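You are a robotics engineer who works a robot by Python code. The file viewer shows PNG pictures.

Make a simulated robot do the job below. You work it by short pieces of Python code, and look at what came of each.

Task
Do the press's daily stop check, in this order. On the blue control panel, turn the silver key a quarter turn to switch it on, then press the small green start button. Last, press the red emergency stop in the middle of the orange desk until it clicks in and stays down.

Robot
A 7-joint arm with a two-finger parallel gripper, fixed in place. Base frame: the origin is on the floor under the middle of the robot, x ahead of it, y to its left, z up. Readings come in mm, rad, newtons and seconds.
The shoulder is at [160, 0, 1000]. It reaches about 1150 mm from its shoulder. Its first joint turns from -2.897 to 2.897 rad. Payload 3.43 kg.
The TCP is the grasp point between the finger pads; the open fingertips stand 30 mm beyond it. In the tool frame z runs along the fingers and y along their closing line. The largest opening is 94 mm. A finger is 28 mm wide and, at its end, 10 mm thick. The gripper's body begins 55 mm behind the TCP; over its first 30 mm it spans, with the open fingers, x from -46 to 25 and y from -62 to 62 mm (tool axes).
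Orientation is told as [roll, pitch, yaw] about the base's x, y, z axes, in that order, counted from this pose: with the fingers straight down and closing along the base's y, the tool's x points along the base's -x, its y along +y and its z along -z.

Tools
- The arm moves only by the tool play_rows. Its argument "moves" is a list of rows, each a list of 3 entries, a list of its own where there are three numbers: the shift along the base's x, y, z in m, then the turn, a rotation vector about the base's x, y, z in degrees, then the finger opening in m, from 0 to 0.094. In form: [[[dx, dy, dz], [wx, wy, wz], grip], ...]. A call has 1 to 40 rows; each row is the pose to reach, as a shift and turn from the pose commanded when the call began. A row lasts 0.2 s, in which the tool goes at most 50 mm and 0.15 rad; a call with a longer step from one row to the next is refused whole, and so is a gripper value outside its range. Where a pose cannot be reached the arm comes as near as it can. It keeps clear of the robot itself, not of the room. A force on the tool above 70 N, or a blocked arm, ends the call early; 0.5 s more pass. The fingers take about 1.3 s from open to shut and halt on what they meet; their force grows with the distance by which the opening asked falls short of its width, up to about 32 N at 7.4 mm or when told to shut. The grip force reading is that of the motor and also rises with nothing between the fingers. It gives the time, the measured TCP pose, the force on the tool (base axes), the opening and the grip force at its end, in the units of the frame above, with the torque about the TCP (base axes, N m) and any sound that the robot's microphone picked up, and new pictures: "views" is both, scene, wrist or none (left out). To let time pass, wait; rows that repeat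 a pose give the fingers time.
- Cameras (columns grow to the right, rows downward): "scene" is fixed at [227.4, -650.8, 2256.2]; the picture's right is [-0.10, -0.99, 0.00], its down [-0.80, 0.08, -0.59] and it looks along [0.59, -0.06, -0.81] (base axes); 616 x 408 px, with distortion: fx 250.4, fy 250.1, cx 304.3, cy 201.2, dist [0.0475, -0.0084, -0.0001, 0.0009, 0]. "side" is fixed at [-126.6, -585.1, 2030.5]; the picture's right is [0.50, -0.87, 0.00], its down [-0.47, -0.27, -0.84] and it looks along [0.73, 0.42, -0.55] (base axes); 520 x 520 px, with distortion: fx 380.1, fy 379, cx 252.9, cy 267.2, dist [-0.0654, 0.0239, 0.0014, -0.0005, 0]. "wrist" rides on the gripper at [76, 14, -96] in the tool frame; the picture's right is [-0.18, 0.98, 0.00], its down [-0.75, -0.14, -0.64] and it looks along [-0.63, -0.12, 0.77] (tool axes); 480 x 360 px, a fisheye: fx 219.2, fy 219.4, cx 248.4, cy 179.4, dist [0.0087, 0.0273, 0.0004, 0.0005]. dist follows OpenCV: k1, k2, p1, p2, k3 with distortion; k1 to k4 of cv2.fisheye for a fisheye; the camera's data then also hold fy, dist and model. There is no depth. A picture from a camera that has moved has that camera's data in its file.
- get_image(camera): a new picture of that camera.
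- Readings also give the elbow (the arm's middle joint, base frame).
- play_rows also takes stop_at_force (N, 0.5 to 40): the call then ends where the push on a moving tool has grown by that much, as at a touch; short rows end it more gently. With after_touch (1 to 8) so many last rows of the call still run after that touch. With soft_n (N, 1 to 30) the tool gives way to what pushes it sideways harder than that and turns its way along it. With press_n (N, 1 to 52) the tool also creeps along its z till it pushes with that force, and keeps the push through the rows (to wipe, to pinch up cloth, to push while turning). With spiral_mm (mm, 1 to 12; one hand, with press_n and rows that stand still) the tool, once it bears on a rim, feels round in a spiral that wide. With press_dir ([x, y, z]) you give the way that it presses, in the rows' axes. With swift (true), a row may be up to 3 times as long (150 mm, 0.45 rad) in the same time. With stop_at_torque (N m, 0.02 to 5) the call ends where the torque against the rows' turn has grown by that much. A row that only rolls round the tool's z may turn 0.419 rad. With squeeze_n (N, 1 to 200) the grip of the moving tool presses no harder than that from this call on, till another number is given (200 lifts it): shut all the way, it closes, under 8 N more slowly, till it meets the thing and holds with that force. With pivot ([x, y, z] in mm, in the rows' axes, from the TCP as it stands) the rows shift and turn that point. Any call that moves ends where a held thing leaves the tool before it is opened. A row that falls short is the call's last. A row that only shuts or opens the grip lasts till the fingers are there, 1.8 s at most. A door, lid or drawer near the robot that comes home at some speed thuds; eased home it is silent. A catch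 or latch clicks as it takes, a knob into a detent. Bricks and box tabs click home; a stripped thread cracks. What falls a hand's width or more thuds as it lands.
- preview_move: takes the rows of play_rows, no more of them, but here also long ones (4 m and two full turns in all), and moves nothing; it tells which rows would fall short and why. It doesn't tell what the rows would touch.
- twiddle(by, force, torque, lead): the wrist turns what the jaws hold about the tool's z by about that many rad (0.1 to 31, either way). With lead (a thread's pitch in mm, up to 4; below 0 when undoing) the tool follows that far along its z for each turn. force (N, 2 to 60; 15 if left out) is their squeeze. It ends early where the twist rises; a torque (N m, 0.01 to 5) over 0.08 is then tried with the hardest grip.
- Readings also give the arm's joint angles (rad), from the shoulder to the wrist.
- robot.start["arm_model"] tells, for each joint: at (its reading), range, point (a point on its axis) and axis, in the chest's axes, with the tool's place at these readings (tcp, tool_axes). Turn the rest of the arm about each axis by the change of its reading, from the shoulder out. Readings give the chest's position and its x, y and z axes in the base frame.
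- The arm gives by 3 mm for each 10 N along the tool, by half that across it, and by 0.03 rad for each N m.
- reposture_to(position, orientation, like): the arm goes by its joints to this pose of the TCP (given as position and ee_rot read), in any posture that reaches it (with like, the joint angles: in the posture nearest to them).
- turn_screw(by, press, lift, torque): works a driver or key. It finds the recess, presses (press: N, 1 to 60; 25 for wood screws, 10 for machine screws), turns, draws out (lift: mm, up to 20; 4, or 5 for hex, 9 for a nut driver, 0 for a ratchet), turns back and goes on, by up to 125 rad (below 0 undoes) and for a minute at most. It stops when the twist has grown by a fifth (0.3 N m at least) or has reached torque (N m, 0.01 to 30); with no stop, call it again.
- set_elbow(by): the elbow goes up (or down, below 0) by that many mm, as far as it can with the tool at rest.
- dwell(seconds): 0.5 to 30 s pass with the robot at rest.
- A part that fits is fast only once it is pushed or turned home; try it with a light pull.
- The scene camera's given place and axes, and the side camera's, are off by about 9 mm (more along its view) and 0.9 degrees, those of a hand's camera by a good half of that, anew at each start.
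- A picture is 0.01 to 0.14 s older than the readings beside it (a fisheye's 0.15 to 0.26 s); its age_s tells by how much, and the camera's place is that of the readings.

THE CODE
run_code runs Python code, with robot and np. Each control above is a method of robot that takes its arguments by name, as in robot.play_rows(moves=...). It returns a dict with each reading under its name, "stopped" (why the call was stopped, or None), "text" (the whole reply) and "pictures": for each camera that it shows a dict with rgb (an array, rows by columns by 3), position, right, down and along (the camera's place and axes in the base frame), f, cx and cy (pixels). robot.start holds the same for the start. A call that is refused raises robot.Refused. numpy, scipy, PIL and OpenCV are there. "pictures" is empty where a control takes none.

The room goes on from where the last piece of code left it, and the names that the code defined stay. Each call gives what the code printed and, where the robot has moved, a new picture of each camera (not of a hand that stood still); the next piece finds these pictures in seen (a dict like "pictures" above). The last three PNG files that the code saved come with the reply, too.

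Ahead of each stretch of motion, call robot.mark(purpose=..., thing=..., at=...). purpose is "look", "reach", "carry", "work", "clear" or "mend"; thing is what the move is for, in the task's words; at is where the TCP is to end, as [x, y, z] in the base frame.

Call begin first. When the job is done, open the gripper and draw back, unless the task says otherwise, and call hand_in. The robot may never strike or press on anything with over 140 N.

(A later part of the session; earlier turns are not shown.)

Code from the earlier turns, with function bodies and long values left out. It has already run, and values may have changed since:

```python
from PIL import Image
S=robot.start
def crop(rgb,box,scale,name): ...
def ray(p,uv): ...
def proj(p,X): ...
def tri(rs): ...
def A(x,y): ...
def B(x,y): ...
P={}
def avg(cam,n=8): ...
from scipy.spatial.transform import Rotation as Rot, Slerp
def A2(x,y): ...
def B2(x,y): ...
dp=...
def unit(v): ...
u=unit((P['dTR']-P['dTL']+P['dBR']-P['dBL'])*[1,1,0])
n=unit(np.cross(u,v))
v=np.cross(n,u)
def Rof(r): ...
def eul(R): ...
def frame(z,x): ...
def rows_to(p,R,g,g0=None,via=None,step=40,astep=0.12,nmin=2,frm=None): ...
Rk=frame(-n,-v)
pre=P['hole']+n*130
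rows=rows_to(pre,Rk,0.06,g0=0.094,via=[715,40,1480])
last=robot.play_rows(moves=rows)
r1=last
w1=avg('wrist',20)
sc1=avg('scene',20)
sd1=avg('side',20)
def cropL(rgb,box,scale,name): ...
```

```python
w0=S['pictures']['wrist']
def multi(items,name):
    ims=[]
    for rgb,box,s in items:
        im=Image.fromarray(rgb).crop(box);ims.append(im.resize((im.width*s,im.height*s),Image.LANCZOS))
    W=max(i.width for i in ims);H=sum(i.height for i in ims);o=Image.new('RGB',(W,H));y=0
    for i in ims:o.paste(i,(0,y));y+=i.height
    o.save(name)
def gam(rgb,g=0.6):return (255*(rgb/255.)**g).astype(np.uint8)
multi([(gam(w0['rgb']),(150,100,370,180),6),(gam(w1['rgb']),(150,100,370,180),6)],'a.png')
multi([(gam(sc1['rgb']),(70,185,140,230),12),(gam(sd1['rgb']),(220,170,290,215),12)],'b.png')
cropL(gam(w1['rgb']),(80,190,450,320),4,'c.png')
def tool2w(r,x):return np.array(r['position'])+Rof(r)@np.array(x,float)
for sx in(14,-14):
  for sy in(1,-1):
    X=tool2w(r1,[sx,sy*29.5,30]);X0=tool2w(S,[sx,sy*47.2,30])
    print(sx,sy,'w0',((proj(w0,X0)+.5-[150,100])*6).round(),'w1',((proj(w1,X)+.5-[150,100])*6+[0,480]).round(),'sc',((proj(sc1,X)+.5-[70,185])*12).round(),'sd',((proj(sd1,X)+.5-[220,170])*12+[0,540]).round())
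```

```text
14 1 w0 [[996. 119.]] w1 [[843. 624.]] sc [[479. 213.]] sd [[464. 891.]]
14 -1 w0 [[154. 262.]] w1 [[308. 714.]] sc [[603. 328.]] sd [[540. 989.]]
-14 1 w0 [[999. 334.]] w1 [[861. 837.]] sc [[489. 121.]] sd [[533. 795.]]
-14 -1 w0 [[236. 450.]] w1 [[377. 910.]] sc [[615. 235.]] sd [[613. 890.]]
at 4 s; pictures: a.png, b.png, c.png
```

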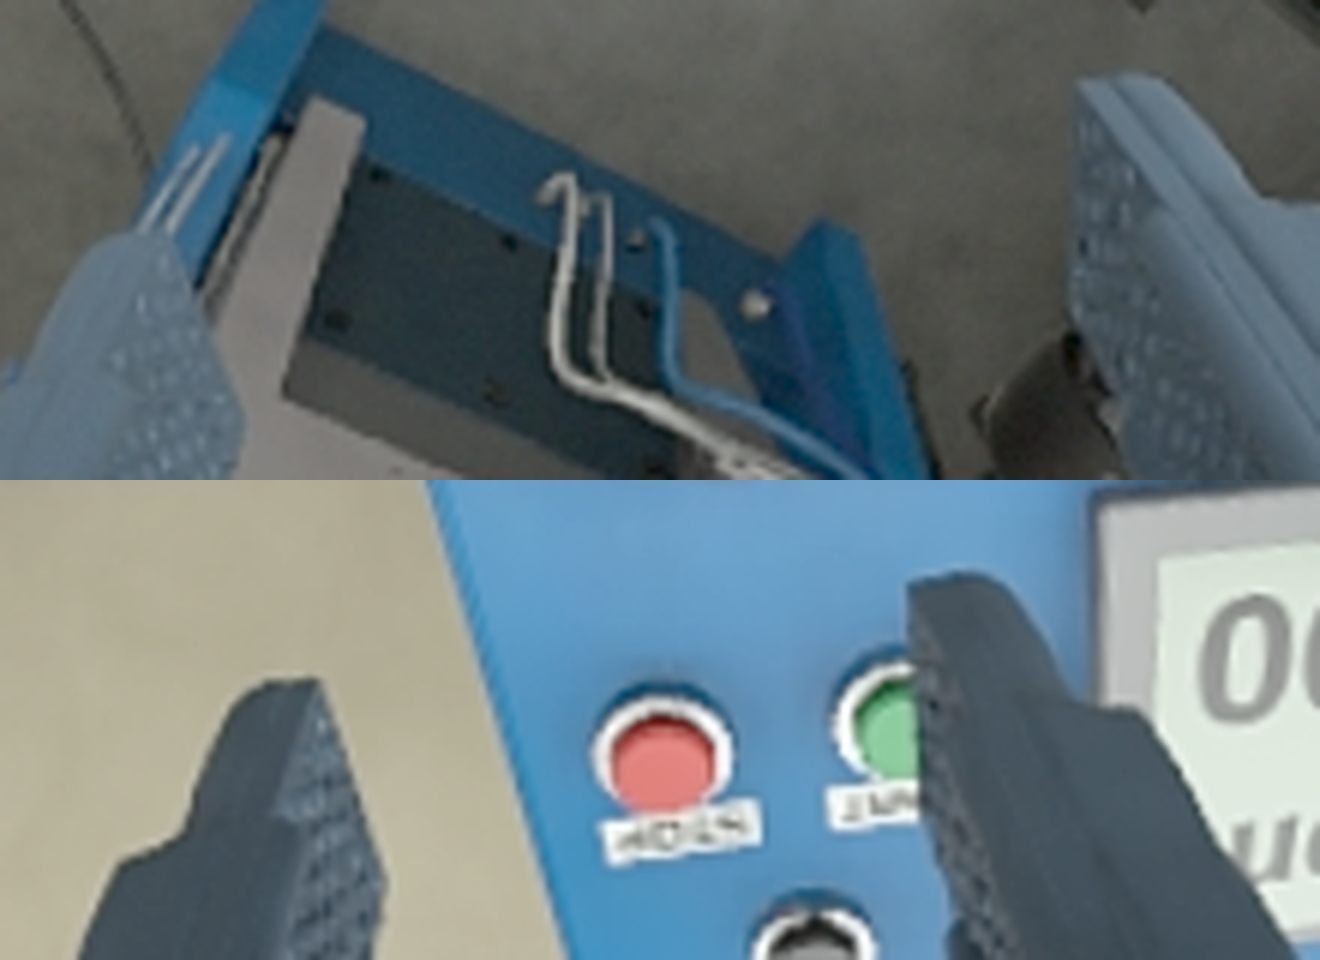

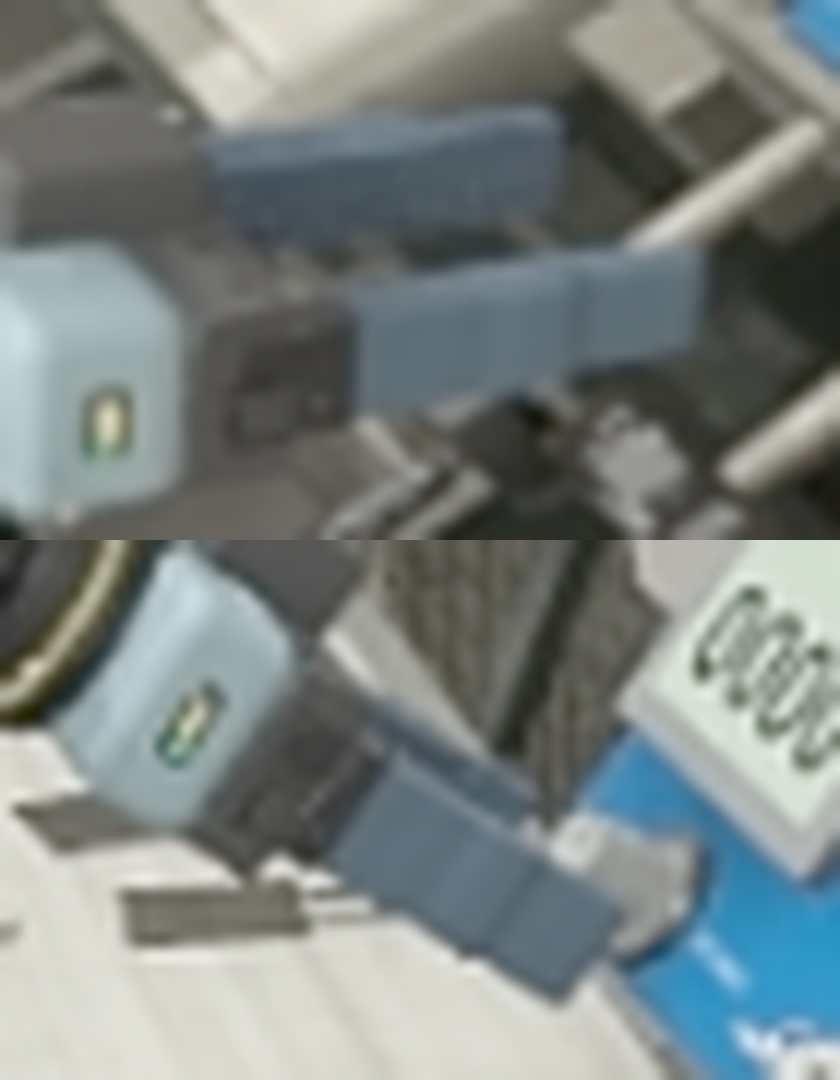

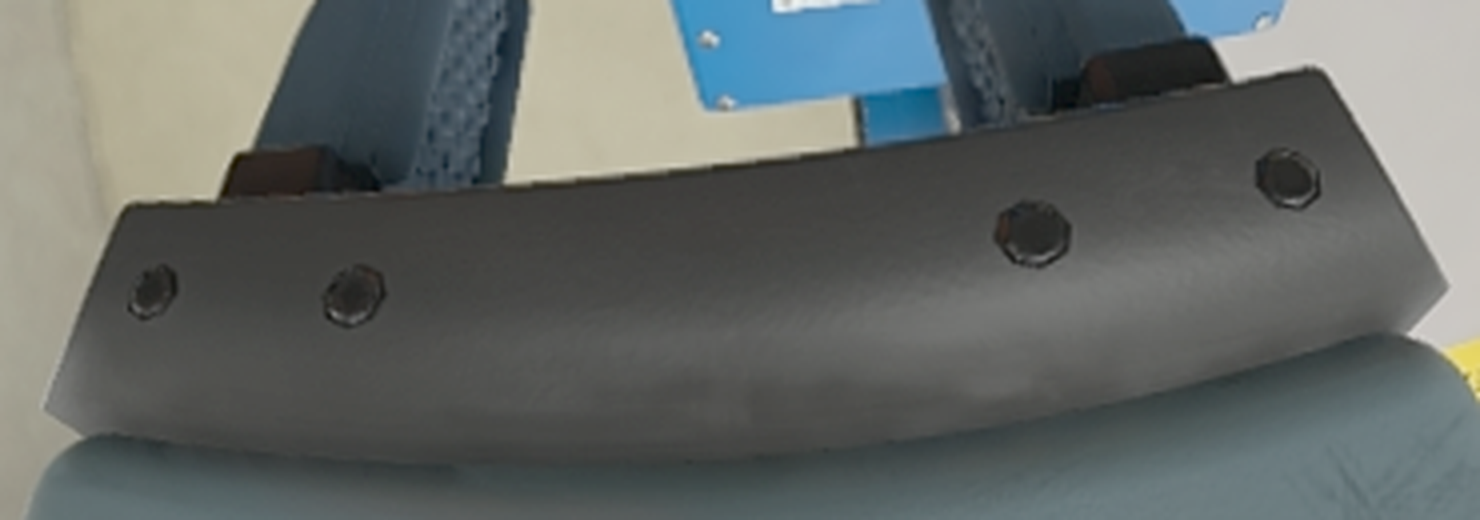

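```python
from scipy.optimize import least_squares
def C(o,s,dy=0):return lambda x,y:(o[0]+x/s-.5,o[1]+(y-dy)/s-.5)
IM={'sc':(sc1,'scene',r1),'sd':(sd1,'side',r1),'w0':(w0,'wrist',S),'w1':(w1,'wrist',r1)}
OBS=[]
def add(im,f,d,sig=0.4):
    for k,xy in d.items():OBS.append((im,k,np.array(f(*xy[:2])),xy[2] if len(xy)>2 else sig))
add('w1',C((205,40),6),{'red':(333,650),'black':(483,847),'hole':(318,321),'levtip':(170,308,1),'lefttip':(1161,238),'dBR':(827,437),'dBL':(1302,401),'dTL':(1211,768),'s1':(312,959),'s2':(338,1054),'s3':(1180,833),'s4':(1146,935),'lstop':(351,712),'lblack':(490,890),'lknob':(867,199),'BR':(57,200,1.5)},0.5)
add('sc',C((110,105),10),{'red':(499,762),'green':(409,697),'black':(484,565,.6),'hole':(417,941),'levtip':(520,968,.7),'lefttip':(143,762),'dBR':(303,725),'dBL':(135,592),'dTL':(163,336),'dTR':(347,463),'s1':(625,519),'s2':(645,402),'s3':(192,243,.6),'s4':(207,122,.6),'lstop':(544,698),'lstart':(455,635),'lblack':(525,503),'lknob':(307,808,.6),'BR':(557,1048,1)},0.3)
add('sd',C((255,130),10),{'red':(528,679),'green':(455,613),'black':(615,485,.6),'hole':(333,845),'levtip':(413,912,.7),'lefttip':(130,652,.5),'dBR':(318,643),'dBL':(194,528),'dTL':(376,277),'dTR':(518,371),'s1':(810,436),'s2':(901,312),'s4':(522,97,.6),'lstop':(607,628),'lstart':(529,568),'lblack':(693,430),'lknob':(248,750,.6),'BR':(405,1020,1)},0.3)
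for k,(a,b) in dp.items():
    s=1 if k[0]=='c' else .5
    OBS.append(('sc',k,np.array(a),s));OBS.append(('sd',k,np.array(b),s))
OBS.append(('w0','k1',np.array([51.,59.5]),1))
# tool points: (image, sx, sy, extra y, uv, sig)
TOBS=[]
f0=C((150,100),6);f1=C((150,100),6,480)
TOBS+=[('w0',1,1,0,f0(1078,82),.6),('w0',1,-1,0,f0(165,233),.6),('w0',-1,1,0,f0(1069,312),1),('w0',-1,-1,0,f0(246,420),1)]
TOBS+=[('w1',1,1,0,f1(907,584),.6),('w1',1,-1,0,f1(319,679),.6),('w1',-1,-1,0,f1(388,880),1)]
TOBS+=[('sc',1,-1,5,C((70,185),12)(698,337),.8),('sc',-1,-1,3,C((70,185),12)(706,250),.8),('sc',-1,1,2,C((70,185),12)(562,110),.8),('sc',1,1,0,C((70,185),12)(553,203),.8)]
TOBS+=[('sd',1,-1,4,C((220,170),12,540)(560,1006),.8),('sd',-1,-1,4,C((220,170),12,540)(628,912),.8)]
fc=C((80,190),4)
SYM=[(fc(1288,179),fc(152,291)),(fc(1033,233),fc(354,295)),(fc(1320,67),fc(124,204)),(fc(1449,287),fc(44,408))]
def corr(p,cam,r,d):
    q=dict(p);t=d[:3];w=d[3:]
    if cam=='wrist':Rt=Rof(r);t=Rt@t;w=Rt@w
    Rm=Rot.from_rotvec(w).as_matrix()
    q['position']=np.array(p['position'])+t
    for k in('right','down','along'):q[k]=Rm@np.array(p[k])
    return q
PLANE=['s1','s2','s3','s4','lstop','lstart','lblack','lknob']
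def axes(az,tilt):
    n=np.array([np.cos(az)*np.cos(tilt),np.sin(az)*np.cos(tilt),np.sin(tilt)]);u=np.array([-np.sin(az),np.cos(az),0]);return u,np.cross(n,u),n
EXTRA=[]
def BA(verbose=True):
    global CAM,Q,u,v,n,DD
    names=sorted({o[1] for o in OBS});names=[k for k in names if sum(o[1]==k for o in OBS)>1]
    X0=[tri([ray(IM[o[0]][0],o[2]) for o in OBS if o[1]==k])[0] for k in names]
    ci={'scene':0,'side':1,'wrist':2}
    def unpack(x):
        D=x[:18].reshape(3,6)*[1,1,1,.01,.01,.01]
        cams={i:corr(p,c,r,D[ci[c]]) for i,(p,c,r) in IM.items()}
        return D,cams,dict(zip(names,x[36:].reshape(-1,3)))
    def res(x,lab=False):
        D,cams,Q=unpack(x);out=[];L=[]
        for i in IM:
            ob=[o for o in OBS if o[0]==i and o[1] in Q]
            if ob:
                e=(proj(cams[i],[Q[o[1]] for o in ob])-[o[2] for o in ob])/np.array([o[3] for o in ob])[:,None];out+=list(e.ravel());L+=[(i,o[1]) for o in ob for _ in(0,1)]
        hx,zt,go=x[18:21]
        for i,sx,sy,ey,uv,s in TOBS:
            r=IM[i][2];X=tool2w(r,[sx*hx,sy*(r['grip_width']/2+go+ey),zt]);out+=list((proj(cams[i],X)[0]-uv)/s);L+=[(i,'tip',sx,sy)]*2
        for j,(a,b) in enumerate(SYM):
            t=x[24+3*j:27+3*j];out+=list(((proj(cams['w1'],[tool2w(r1,t),tool2w(r1,t*[1,-1,1])])-[a,b])/.5).ravel());L+=[('sym',j)]*4
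        for c,al,s,a in((0,sc1['along'],6,.01),(1,sd1['along'],6,.01),(2,np.array([-.63,-.12,.77]),3.5,.006)):
            t=D[c,:3];t=t-al*(t@al)*.5;out+=list(t/s)+list(D[c,3:]/a);L+=[('prior',c)]*6
        out+=[(hx-13.5)/1,(zt-30)/1,go/1];L+=['hx','zt','go']
        u,v,n=axes(x[21]*.01,x[22]*.01)
        for k in PLANE:
            if k in Q:out.append((Q[k]@n-x[23]-(1 if k[0]=='s' else 0))/.7);L.append(('plane',k))
        for a,b,ax in[('dBL','dBR',u),('dTL','dTR',u),('dBL','dTL',v),('dBR','dTR',v),('s1','s3',u),('s2','s4',u),('s1','s2',v),('red','green',u)]:
            out+=list(np.cross(Q[a]-Q[b],ax)/.5);L+=[(a,b)]*3
        for f in EXTRA:
            e=list(np.atleast_1d(f(Q,u,v,n,x)));out+=e;L+=['extra']*len(e)
        return (np.array(out),L) if lab else np.array(out)
    x0=np.r_[np.zeros(18),13.5,30,0,238,65,-500+1360*0+0,[25,50,-62,25,30,-62,25,60,-55,25,60,-80],np.ravel(X0)]
    x0[23]=X0[names.index('lstop')]@axes(2.38,.65)[2]
    s=least_squares(res,x0,loss='soft_l1',f_scale=1.5)
    DD,CAM,Q=unpack(s.x);u,v,n=axes(s.x[21]*.01,s.x[22]*.01)
    cov=np.linalg.inv(s.jac.T@s.jac);sdv=np.sqrt(np.diag(cov))
    e,L=res(s.x,True)
    print('cost',s.cost,len(e),len(s.x));print(np.round(DD[:,:3],1),np.round(np.degrees(DD[:,3:]),2),s.x[18:21].round(1),'az,tilt',np.degrees(s.x[21:23]*.01),np.degrees(sdv[21:23]*.01),s.x[24:36].round(1))
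    print([(L[i],round(e[i],1)) for i in range(len(e)) if abs(e[i])>2])
    for j,k in enumerate(names):print(k,Q[k].round(1),'uvn',np.round([Q[k]@u,Q[k]@v,Q[k]@n-s.x[23]],1),sdv[36+3*j:39+3*j].round(1))
    return s.x
xx=BA();d0=xx[23]
def onplane(p,uv,h):
    o,d=ray(p,uv);return o+d*((d0+h-o@n)/(d@n))
def uvn(X):return np.round([X@u,X@v,X@n-d0],1)
fk=C((225,55),15)
for h in(3,6,9):print('bezel',uvn(onplane(CAM['w1'],fk(800,388),h)),uvn(onplane(CAM['w1'],fk(612,388),h)),uvn(onplane(CAM['w1'],fk(992,388),h)))
for h in(25,30,35,40):print('bowtop',uvn(onplane(CAM['w1'],fk(840,510),h)))
```

```text
cost 27.442613591947392 227 111
[[ 0.5 -3.1 -4.2]
 [-0.6 -1.3  3.5]
 [-6.2 -5.5  5.9]] [[ 0.97 -0.19  0.74]
 [ 0.22  0.19  0.14]
 [ 0.17 -0.28 -0.13]] [13.4 29.8  0.9] az,tilt [138.46182381  38.50219984] [0.37289054 0.40292668] [ 24.9  39.2 -64.3  24.1  21.9 -63.8  24.9  46.2 -56.2  23.4  47.7 -74. ]
[(('sd', 'dTR'), np.float64(2.1))]
BR [ 775.1 -199.5 1522.6] uvn [-364.7 1635.2   -5.5] [2.1 2.1 2.1]
black [ 875.7 -212.8 1654.6] uvn [-421.4 1790.8   10.8] [1.9 1.6 1.3]
c1 [ 649.7 -238.3  900.7] uvn [-252.5 1106.  -339.3] [10.9  7.2 19.3]
c2 [ 742.8 -325.3  899.7] uvn [-249.  1184.5 -439.6] [12.9  6.6 20.2]
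dBL [ 954.6  -35.4 1583.4] uvn [-606.5 1698.6   12.3] [2.6 1.4 1.2]
dBR [ 881.9 -117.1 1583.3] uvn [-497.1 1698.4   12.5] [1.8 1.1 1.1]
dTL [1001.   -76.3 1661.1] uvn [-606.7 1797.9   12.3] [2.7 1.5 1.3]
dTR [ 928.3 -158.3 1661.3] uvn [-497.1 1798.    12.5] [2.  1.3 1.3]
estop [ 518.9 -455.1  935.3] uvn [  -3.4 1161.6 -353.7] [ 6.   4.5 11.3]
green [ 866.2 -168.4 1608.4] uvn [-448.4 1731.9   10.7] [1.9 1.4 1.2]
hole [ 798.8 -163.4 1558.5] uvn [-407.4 1659.3   21.7] [1.2 1.1 1.1]
k1 [ 626.7 -348.7  920.3] uvn [-154.5 1156.2 -371. ] [3.3 3.7 4.9]
k2 [ 412.9 -558.5  930.4] uvn [ 144.3 1151.1 -348.3] [ 5.7  4.9 11.9]
lblack [ 893.7 -227.9 1667.2] uvn [-4.2210e+02  1.8153e+03  3.0000e-01] [1.7 1.4 1.4]
lefttip [ 888.2  -48.4 1562.4] uvn [-552.8 1656.6   31.5] [2.4 1.3 1.3]
levtip [ 792.4 -192.9 1545.9] uvn [-381.1 1658.6    2.3] [1.7 1.6 1.5]
lknob [ 878.   -97.1 1543.1] uvn [-5.0960e+02  1.6568e+03  1.0000e-01] [2.  1.2 1.4]
lstart [ 882.6 -184.9 1620.3] uvn [-4.4690e+02  1.7556e+03 -1.0000e-01] [2.1 1.6 1.4]
lstop [ 849.6 -222.5 1620.5] uvn [-3.9680e+02  1.7559e+03 -2.0000e-01] [1.5 1.4 1.2]
red [ 832.2 -206.8 1608.4] uvn [-397.1 1731.8   10.7] [1.3 1.3 1.1]
s1 [ 869.1 -270.1 1680.1] uvn [-3.7410e+02  1.8313e+03  9.0000e-01] [1.6 1.6 1.4]
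s2 [ 888.  -286.7 1711.9] uvn [-3.7420e+02  1.8719e+03  1.0000e+00] [1.7 1.7 1.6]
s3 [1028.4  -90.1 1680.2] uvn [-6.1450e+02  1.8313e+03  1.0000e+00] [3.1 1.6 1.5]
s4 [1047.9 -106.3 1712.1] uvn [-6.153e+02  1.872e+03  1.000e+00] [3.2 1.7 1.6]
yel [ 518.8 -454.1  908.7] uvn [  -4.2 1140.4 -369.6] [ 6.1  4.6 11.8]
bezel [-430.  1655.5    3. ] [-417.1 1653.3    3. ] [-443.4 1657.6    3. ]
bezel [-429.9 1654.6    6. ] [-417.1 1652.4    6. ] [-443.1 1656.7    6. ]
bezel [-429.7 1653.7    9. ] [-417.1 1651.5    9. ] [-442.8 1655.7    9. ]
bowtop [-430.3 1657.4   25. ]
bowtop [-430.  1655.7   30. ]
bowtop [-429.7 1653.9   35. ]
bowtop [-429.4 1652.2   40. ]
at 4 s; pictures: none, as the robot has not moved
```

```python
def W(a,b,h):return a*u+b*v+(d0+h)*n
K0=W(-430,1655.3,0)
Rg=frame(-n,u)
tgt=K0+n*85
rows=rows_to(tgt,Rg,0.032,g0=0.06,astep=0.14)
print(len(rows),robot.preview_move(moves=rows)['text'])
robot.mark(purpose="reach",thing="silver key",at=tgt.tolist())
last=robot.play_rows(moves=rows);print(last['text'],tgt,eul(Rg))
cmd={'position':tgt,'ee_rot':eul(Rg)}
w2=avg('wrist',15);r2=robot.get_image(camera='wrist');print(r2['text'])
cropL(w2['rgb'],(0,0,480,360),3,'a.png')
```

```text
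15 every row is in reach
time_s: 7.4
position: [775.8, -111.3, 1595.0]
ee_rot: [-0.902, 0.001, 0.843]
contact_force: [-0.6, -0.2, 0.6]
ft_torque: [0.03, 0.0, 0.0]
grip_width: 31.8
gripper_force: 0.1
joint angles: [-0.033, 0.157, -0.058, 0.942, -0.545, 1.319, -0.929]
elbow: [280.0, 2.9, 1484.6]
joints allow a turn about the tool's z of: [4.014, -2.094]
chest position: [161.6, 0.2, 998.5]
chest axes: [[1.0, 0.0, -0.0004], [0.0, 1.0, 0.0], [0.0004, 0.0, 1.0]] [ 774.83099956 -111.96196474 1594.74370463] [-0.89880617  0.          0.84581839]
taken
at 7 s; pictures: scene, wrist, side, a.png
```

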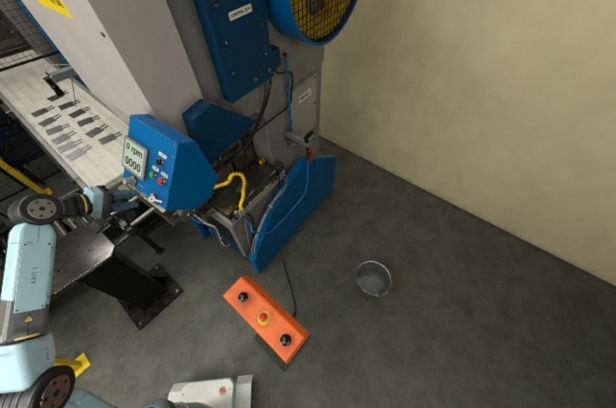

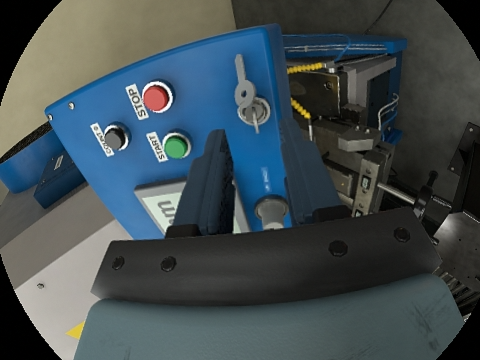

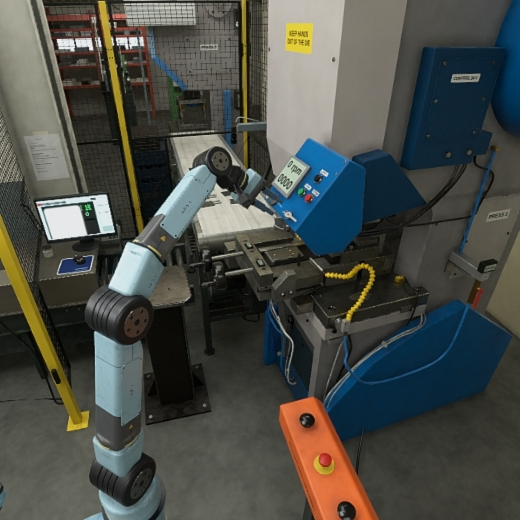

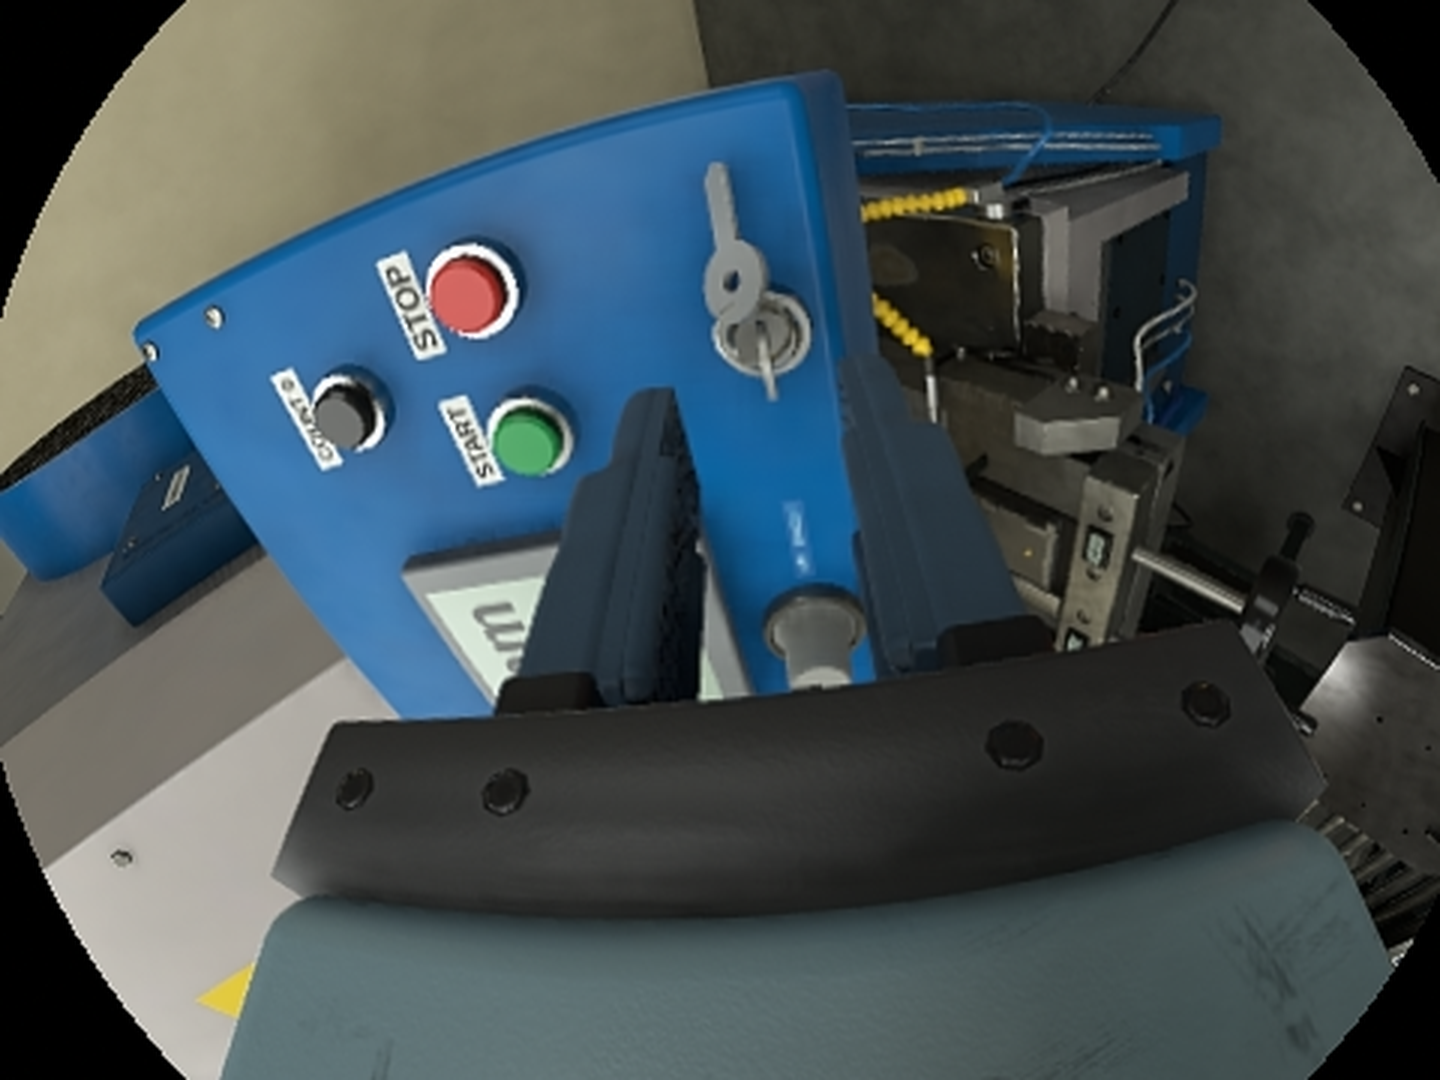

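```python
r2=last
sc2=avg('scene',12);sd2=avg('side',12)
cropL(w2['rgb'],(40,70,210,210),8,'a.png')
cropL(gam(w2['rgb'],.8),(205,45,305,145),12,'b.png')
print(seen['wrist']['position'],w2['position'],tool2w(last,[76,14,-96]))
```

```text
[ 661.2 -112.9 1643.2] [ 661.2 -112.9 1643.2] [ 662.55782528 -112.13010952 1643.61605479]
at 7 s; pictures: a.png, b.png
```

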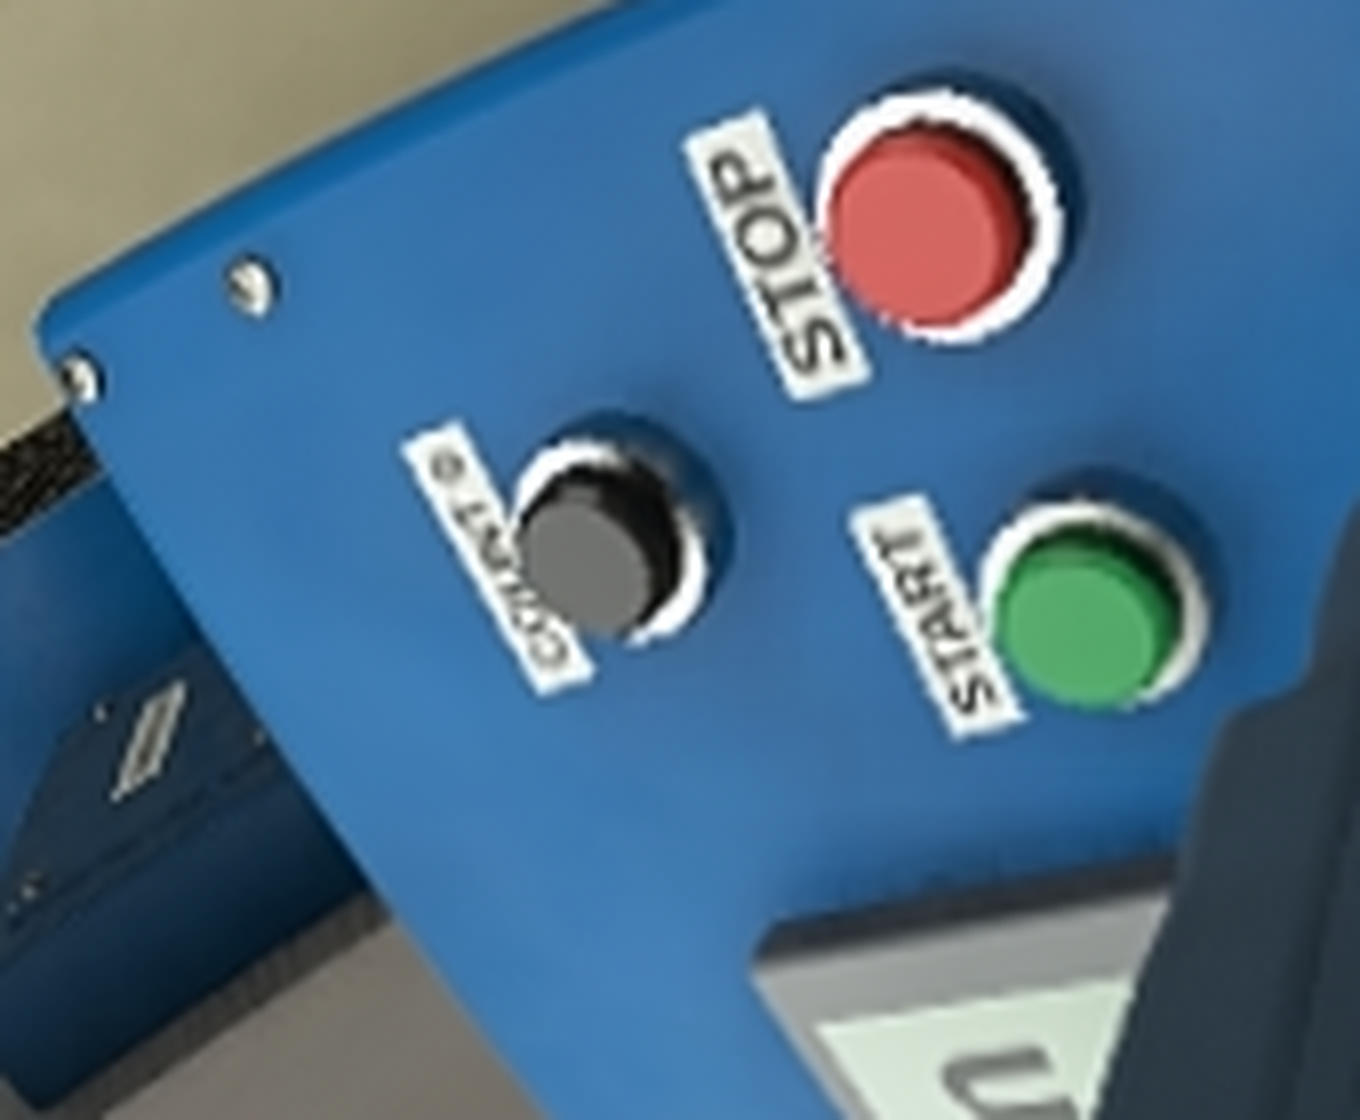

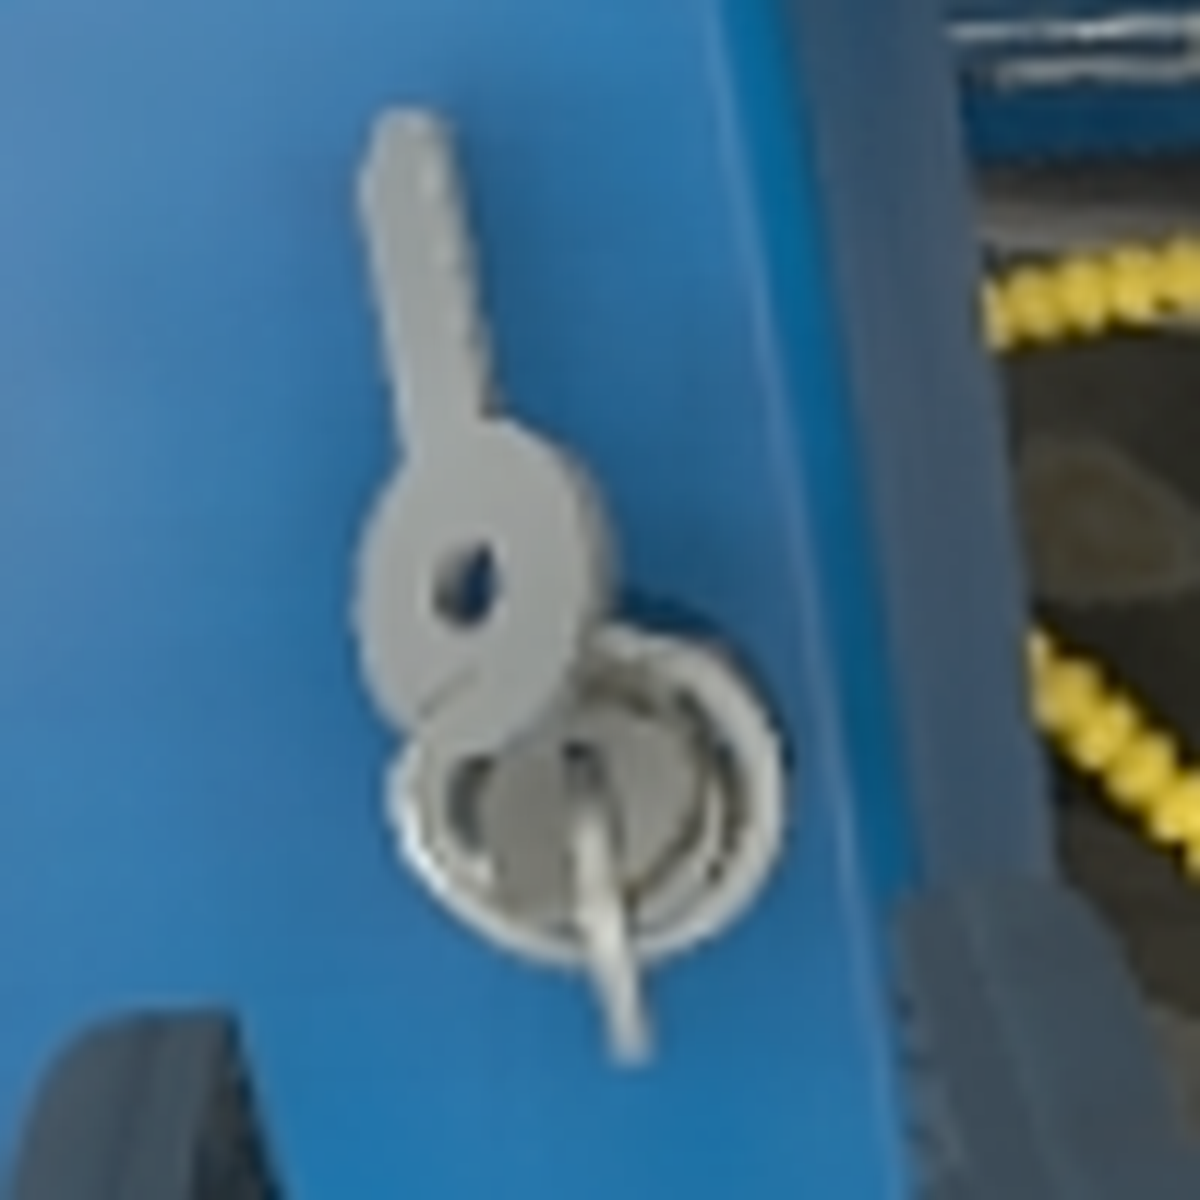

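```python
def camR(p):
    M=np.stack([p['right'],p['down'],p['along']],1);U,_,Vt=np.linalg.svd(M);return U@Vt
for r,w in((S,w0),(r1,w1),(r2,w2)):
    print(Rof(r).T@(w['position']-r['position']),(Rof(r).T@camR(w)).T.round(4).tolist())
g=robot.get_image(camera='wrist');print({k:v for k,v in g.items() if k!='pictures'})
mt=Rof(S).T@(w0['position']-S['position']);mR=Rof(S).T@camR(w0)
IM['w2']=(w2,'wrist',r2)
add('w2',C((40,70),8),{'red':(912,240),'green':(1078,637),'black':(585,568),'s1':(251,286),'s2':(79,378),'lstop':(777,256),'lstart':(937,618),'lblack':(498,558),'dTR':(814,1024)},0.4)
f2=C((205,45),12)
add('w2',f2,{'hole':(465,587),'levtip':(405,108,1),'bez':(592,796)},0.4)
add('w1',fk,{'bez':(802,388)},0.4)
add('w2',C((0,0),3),{'lknob':(798,541,1)},0.4)
TOBS+=[('w2',1,-1,0,f2(237,1014),.6),('w2',1,1,0,f2(903,893),.6)]
xx=BA();d0=xx[23]
def onv(p,uv,b):
    o,d=ray(p,uv);return o+d*((b-o@v)/(d@v))
vb=Q['bez']@v
for uvp,h in(((575,748),6),((592,830),25),((605,900),31),((632,1060),28)):print('w2 bow',uvn(onplane(CAM['w2'],f2(*uvp),h)))
for uvp in((700,505),(780,497),(850,488),(920,468),(978,437),(950,405),(870,405)):print('w1 bow lower face',uvn(onv(CAM['w1'],fk(*uvp),vb-1.2)))
```

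```text
[ 76.59164707  15.3        -95.7470083 ] [[-0.1849, 0.9828, -0.0015], [-0.7527, -0.1426, -0.6428], [-0.6319, -0.1177, 0.766]]
[ 77.18526387  14.17445889 -95.89796534] [[-0.1827, 0.9832, -0.0015], [-0.7532, -0.141, -0.6425], [-0.6319, -0.1162, 0.7663]]
[ 77.47767643  14.63863239 -96.13469767] [[-0.1852, 0.9827, -0.0024], [-0.7532, -0.1435, -0.642], [-0.6312, -0.117, 0.7667]]
{'stopped': None, 'text': 'taken', 'taken': ''}
cost 44.02476408298957 259 114
[[ 1.  -3.8 -2.6]
 [-0.8 -3.9  4.3]
 [-4.8 -5.9  3.9]] [[ 0.75 -0.33  1.08]
 [-0.02  0.07  0.43]
 [ 0.06 -0.41 -0.26]] [13.8 29.5  1.5] az,tilt [138.90352915  38.24909957] [0.33140181 0.33889648] [ 26.7  38.7 -66.7  26.2  21.5 -66.3  26.5  45.9 -58.5  25.1  47.3 -76.2]
[(('w0', 'tip', 1, 1), np.float64(-2.0)), (('w1', 'tip', 1, 1), np.float64(2.1)), (('w2', 'tip', 1, 1), np.float64(2.2))]
BR [ 774.9 -199.2 1522.7] uvn [-359.2 1638.4   -5.2] [2. 2. 2.]
bez [ 823.9 -154.7 1543.1] uvn [-4.2500e+02  1.6592e+03  1.4000e+00] [1.4 0.9 1.1]
black [ 875.5 -210.7 1656.5] uvn [-416.7 1795.1   12.1] [1.9 1.2 1. ]
c1 [ 651.9 -240.7  899. ] uvn [-247.1 1108.1 -340. ] [10.8  7.1 19.3]
c2 [ 745.7 -327.5  898.4] uvn [-243.4 1186.7 -440.7] [12.8  6.4 20.2]
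dBL [ 953.9  -33.5 1583.6] uvn [-601.8 1702.3   12.1] [2.2 1.  1. ]
dBR [ 881.9 -115.6 1583.6] uvn [-492.6 1702.1   12.3] [1.6 0.8 0.9]
dTL [1000.4  -73.9 1661.8] uvn [-601.9 1801.8   12.1] [2.3 1.1 1. ]
dTR [ 928.6 -156.1 1661.9] uvn [-492.7 1801.9   12.3] [1.8 0.8 1. ]
estop [ 522.1 -458.6  933.7] uvn [   2.4 1163.5 -354.2] [ 5.7  4.1 11.3]
green [ 864.9 -168.  1609.9] uvn [-441.9 1736.2   11.6] [1.5 0.8 0.9]
hole [ 798.5 -163.2 1558.8] uvn [-401.9 1663.1   21.7] [1.1 0.8 0.9]
k1 [ 628.7 -351.4  919.4] uvn [-148.4 1158.4 -370.8] [2.8 3.3 4.3]
k2 [ 416.6 -562.8  928.5] uvn [ 150.3 1152.6 -348.7] [ 5.4  4.3 11.9]
lblack [ 893.6 -226.6 1668. ] uvn [-4.1660e+02  1.8191e+03  3.0000e-01] [1.6 1.1 1. ]
lefttip [ 888.   -46.6 1562.4] uvn [-548.6 1660.3   31.1] [2.1 0.9 1.1]
levtip [ 791.7 -193.  1546. ] uvn [-375.  1662.     2.4] [1.5 1.3 1.3]
lknob [ 877.7  -95.8 1543.1] uvn [-504.8 1660.3   -0. ] [1.7 0.8 1.1]
lstart [ 882.1 -183.9 1621.1] uvn [-4.4120e+02  1.7595e+03  1.0000e-01] [1.6 0.9 0.9]
lstop [ 849.5 -221.5 1621.1] uvn [-391.5 1759.6   -0. ] [1.3 1.  0.8]
red [ 831.9 -205.8 1609.9] uvn [-391.8 1736.2   11.6] [1.2 1.  0.8]
s1 [ 869.9 -268.3 1681. ] uvn [-3.6960e+02  1.8351e+03  9.0000e-01] [1.4 1.3 1. ]
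s2 [ 888.9 -284.6 1712.8] uvn [-3.6980e+02  1.8756e+03  9.0000e-01] [1.5 1.3 1.1]
s3 [1027.4  -87.6 1681.1] uvn [-6.0930e+02  1.8352e+03  1.0000e+00] [2.7 1.2 1. ]
s4 [1046.8 -103.7 1713. ] uvn [-6.0990e+02  1.8758e+03  1.0000e+00] [2.8 1.3 1.2]
yel [ 522.1 -457.6  907. ] uvn [   1.6 1142.1 -370.2] [ 5.8  4.1 11.8]
w2 bow [-419.3 1659.3    6. ]
w2 bow [-417.7 1658.3   25. ]
w2 bow [-419.9 1658.1   31. ]
w2 bow [-432.6 1658.4   28. ]
w1 bow lower face [-416.3 1658.    28.1]
w1 bow lower face [-421.4 1658.    29. ]
w1 bow lower face [-425.8 1658.    29.4]
w1 bow lower face [-430.6 1658.    27.5]
w1 bow lower face [-435.  1658.    22.9]
w1 bow lower face [-434.2 1658.    15.1]
w1 bow lower face [-429.  1658.    12.5]
at 7 s; pictures: none, as the robot has not moved
```

```python
def go(p,R,g,g0=None,extra=None,kw={},**k):
    global cmd,last
    rows=rows_to(p,R,g,g0=g0,frm=cmd,**k)
    if extra is not None:rows+=[[rows[-1][0],rows[-1][1],e] for e in extra]
    last=robot.play_rows(moves=rows,**kw);print(last['text'])
    cmd={'position':np.array(p,float),'ee_rot':eul(R)} if not last['stopped'] else {'position':np.array(last['position']),'ee_rot':last['ee_rot']}
    F=np.array(last['contact_force']);T=np.array(last['ft_torque'])
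    print('uvn',uvn(np.array(last['position'])),'F',np.round([F@u,F@v,F@n],1),'T',np.round([T@u,T@v,T@n],2))
Rg=frame(-n,u)
KG=W(-425.2,1658.8,42.5)
robot.mark(purpose="reach",thing="silver key",at=KG.tolist())
go(KG,Rg,0.032,step=10,kw=dict(stop_at_force=6))
if not last['stopped']:
    last=robot.play_rows(moves=[[[0,0,0],[0,0,0],0.0]]);print(last['text'])
    F=np.array(last['contact_force']);T=np.array(last['ft_torque']);print('F',np.round([F@u,F@v,F@n],1),'T',np.round([T@u,T@v,T@n],2))
w3=avg('wrist',6);r3=last
cropL(gam(w3['rgb'],.8),(140,60,360,240),6,'a.png')
```

```text
time_s: 9.4
position: [800.2, -131.3, 1566.9]
ee_rot: [-0.905, 0.001, 0.853]
contact_force: [0.2, -0.3, 0.1]
ft_torque: [0.0, -0.01, 0.0]
grip_width: 31.8
gripper_force: 0.0
joint angles: [-0.003, 0.176, -0.068, 0.99, -0.524, 1.237, -0.932]
elbow: [293.6, -3.4, 1481.2]
joints allow a turn about the tool's z of: [4.014, -2.094]
chest position: [161.8, 0.2, 998.4]
chest axes: [[1.0, 0.0, -0.0006], [0.0, 1.0, 0.0], [0.0006, 0.0, 1.0]]
uvn [-427.  1657.3   42.2] F [ 0.1  0.3 -0.2] T [ 0.01  0.   -0.01]
time_s: 10.2
position: [800.3, -132.6, 1569.2]
ee_rot: [-0.908, 0.003, 0.85]
contact_force: [1.1, -2.7, 2.9]
mean force: [0.66, -1.74, 1.9]
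ft_torque: [-0.05, 0.04, 0.02]
grip_width: 21.9
gripper_force: 31.9
joint angles: [-0.002, 0.178, -0.068, 0.986, -0.525, 1.239, -0.934]
elbow: [293.6, -3.4, 1481.2]
joints allow a turn about the tool's z of: [4.014, -2.094]
chest position: [161.7, 0.1, 998.4]
chest axes: [[1.0, 0.0, -0.0005], [0.0, 1.0, 0.0001], [0.0005, -0.0001, 1.0]]
F [ 1.3  3.9 -0.2] T [ 0.   -0.02  0.06]
at 10 s; pictures: scene, wrist, side, a.png
```

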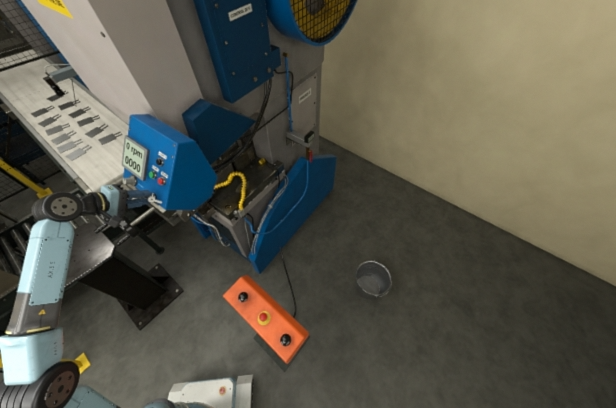

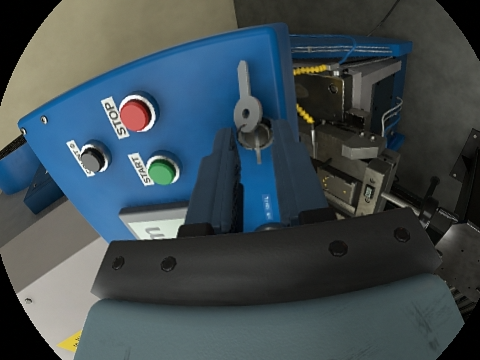

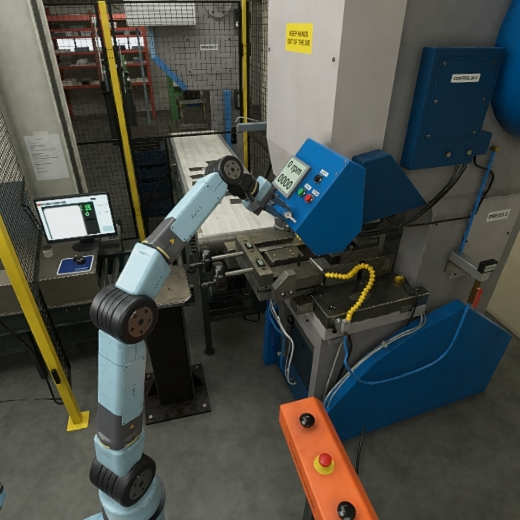

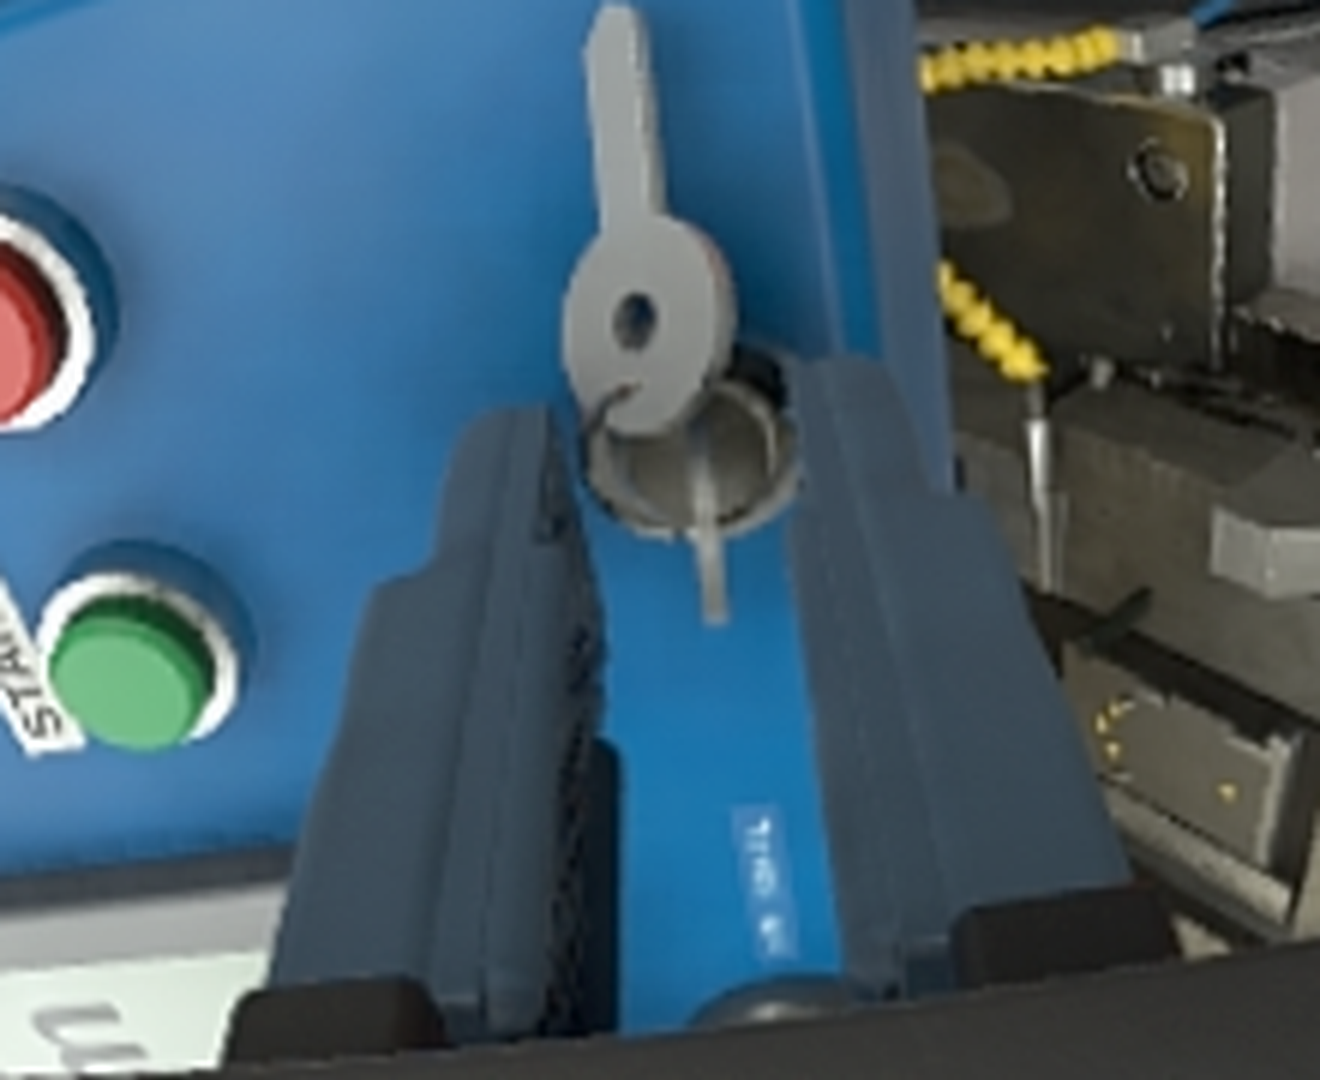

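```python
Ron=frame(-n,-v)
robot.mark(purpose="work",thing="silver key",at=KG.tolist())
go(KG,Ron,0.0,astep=0.12,kw=dict(stop_at_torque=0.6))
w4=avg('wrist',6);r4=last
cropL(gam(w4['rgb'],.8),(140,40,360,240),6,'a.png')
sd4=avg('side',6);cropL(sd4['rgb'],(255,140,355,240),10,'b.png')
```

```text
time_s: 14.0
position: [798.8, -133.3, 1568.9]
ee_rot: [-0.018, -0.899, -0.704]
contact_force: [-6.7, -3.1, 0.6]
ft_torque: [-0.08, 0.28, 0.05]
grip_width: 22.0
gripper_force: 32.1
joint angles: [-0.096, 0.182, -0.199, 0.983, -0.482, 1.239, 0.607]
elbow: [291.6, 4.4, 1481.4]
joints allow a turn about the tool's z of: [2.443, -3.665]
chest position: [161.5, 0.1, 998.5]
chest axes: [[1.0, 0.0, -0.0003], [0.0, 1.0, 0.0002], [0.0003, -0.0002, 1.0]]
heard: click
uvn [-424.6 1659.    43.2] F [ 6.7 -1.4  2.7] T [-0.16 -0.11  0.22]
at 14 s; pictures: scene, wrist, side, a.png, b.png
```

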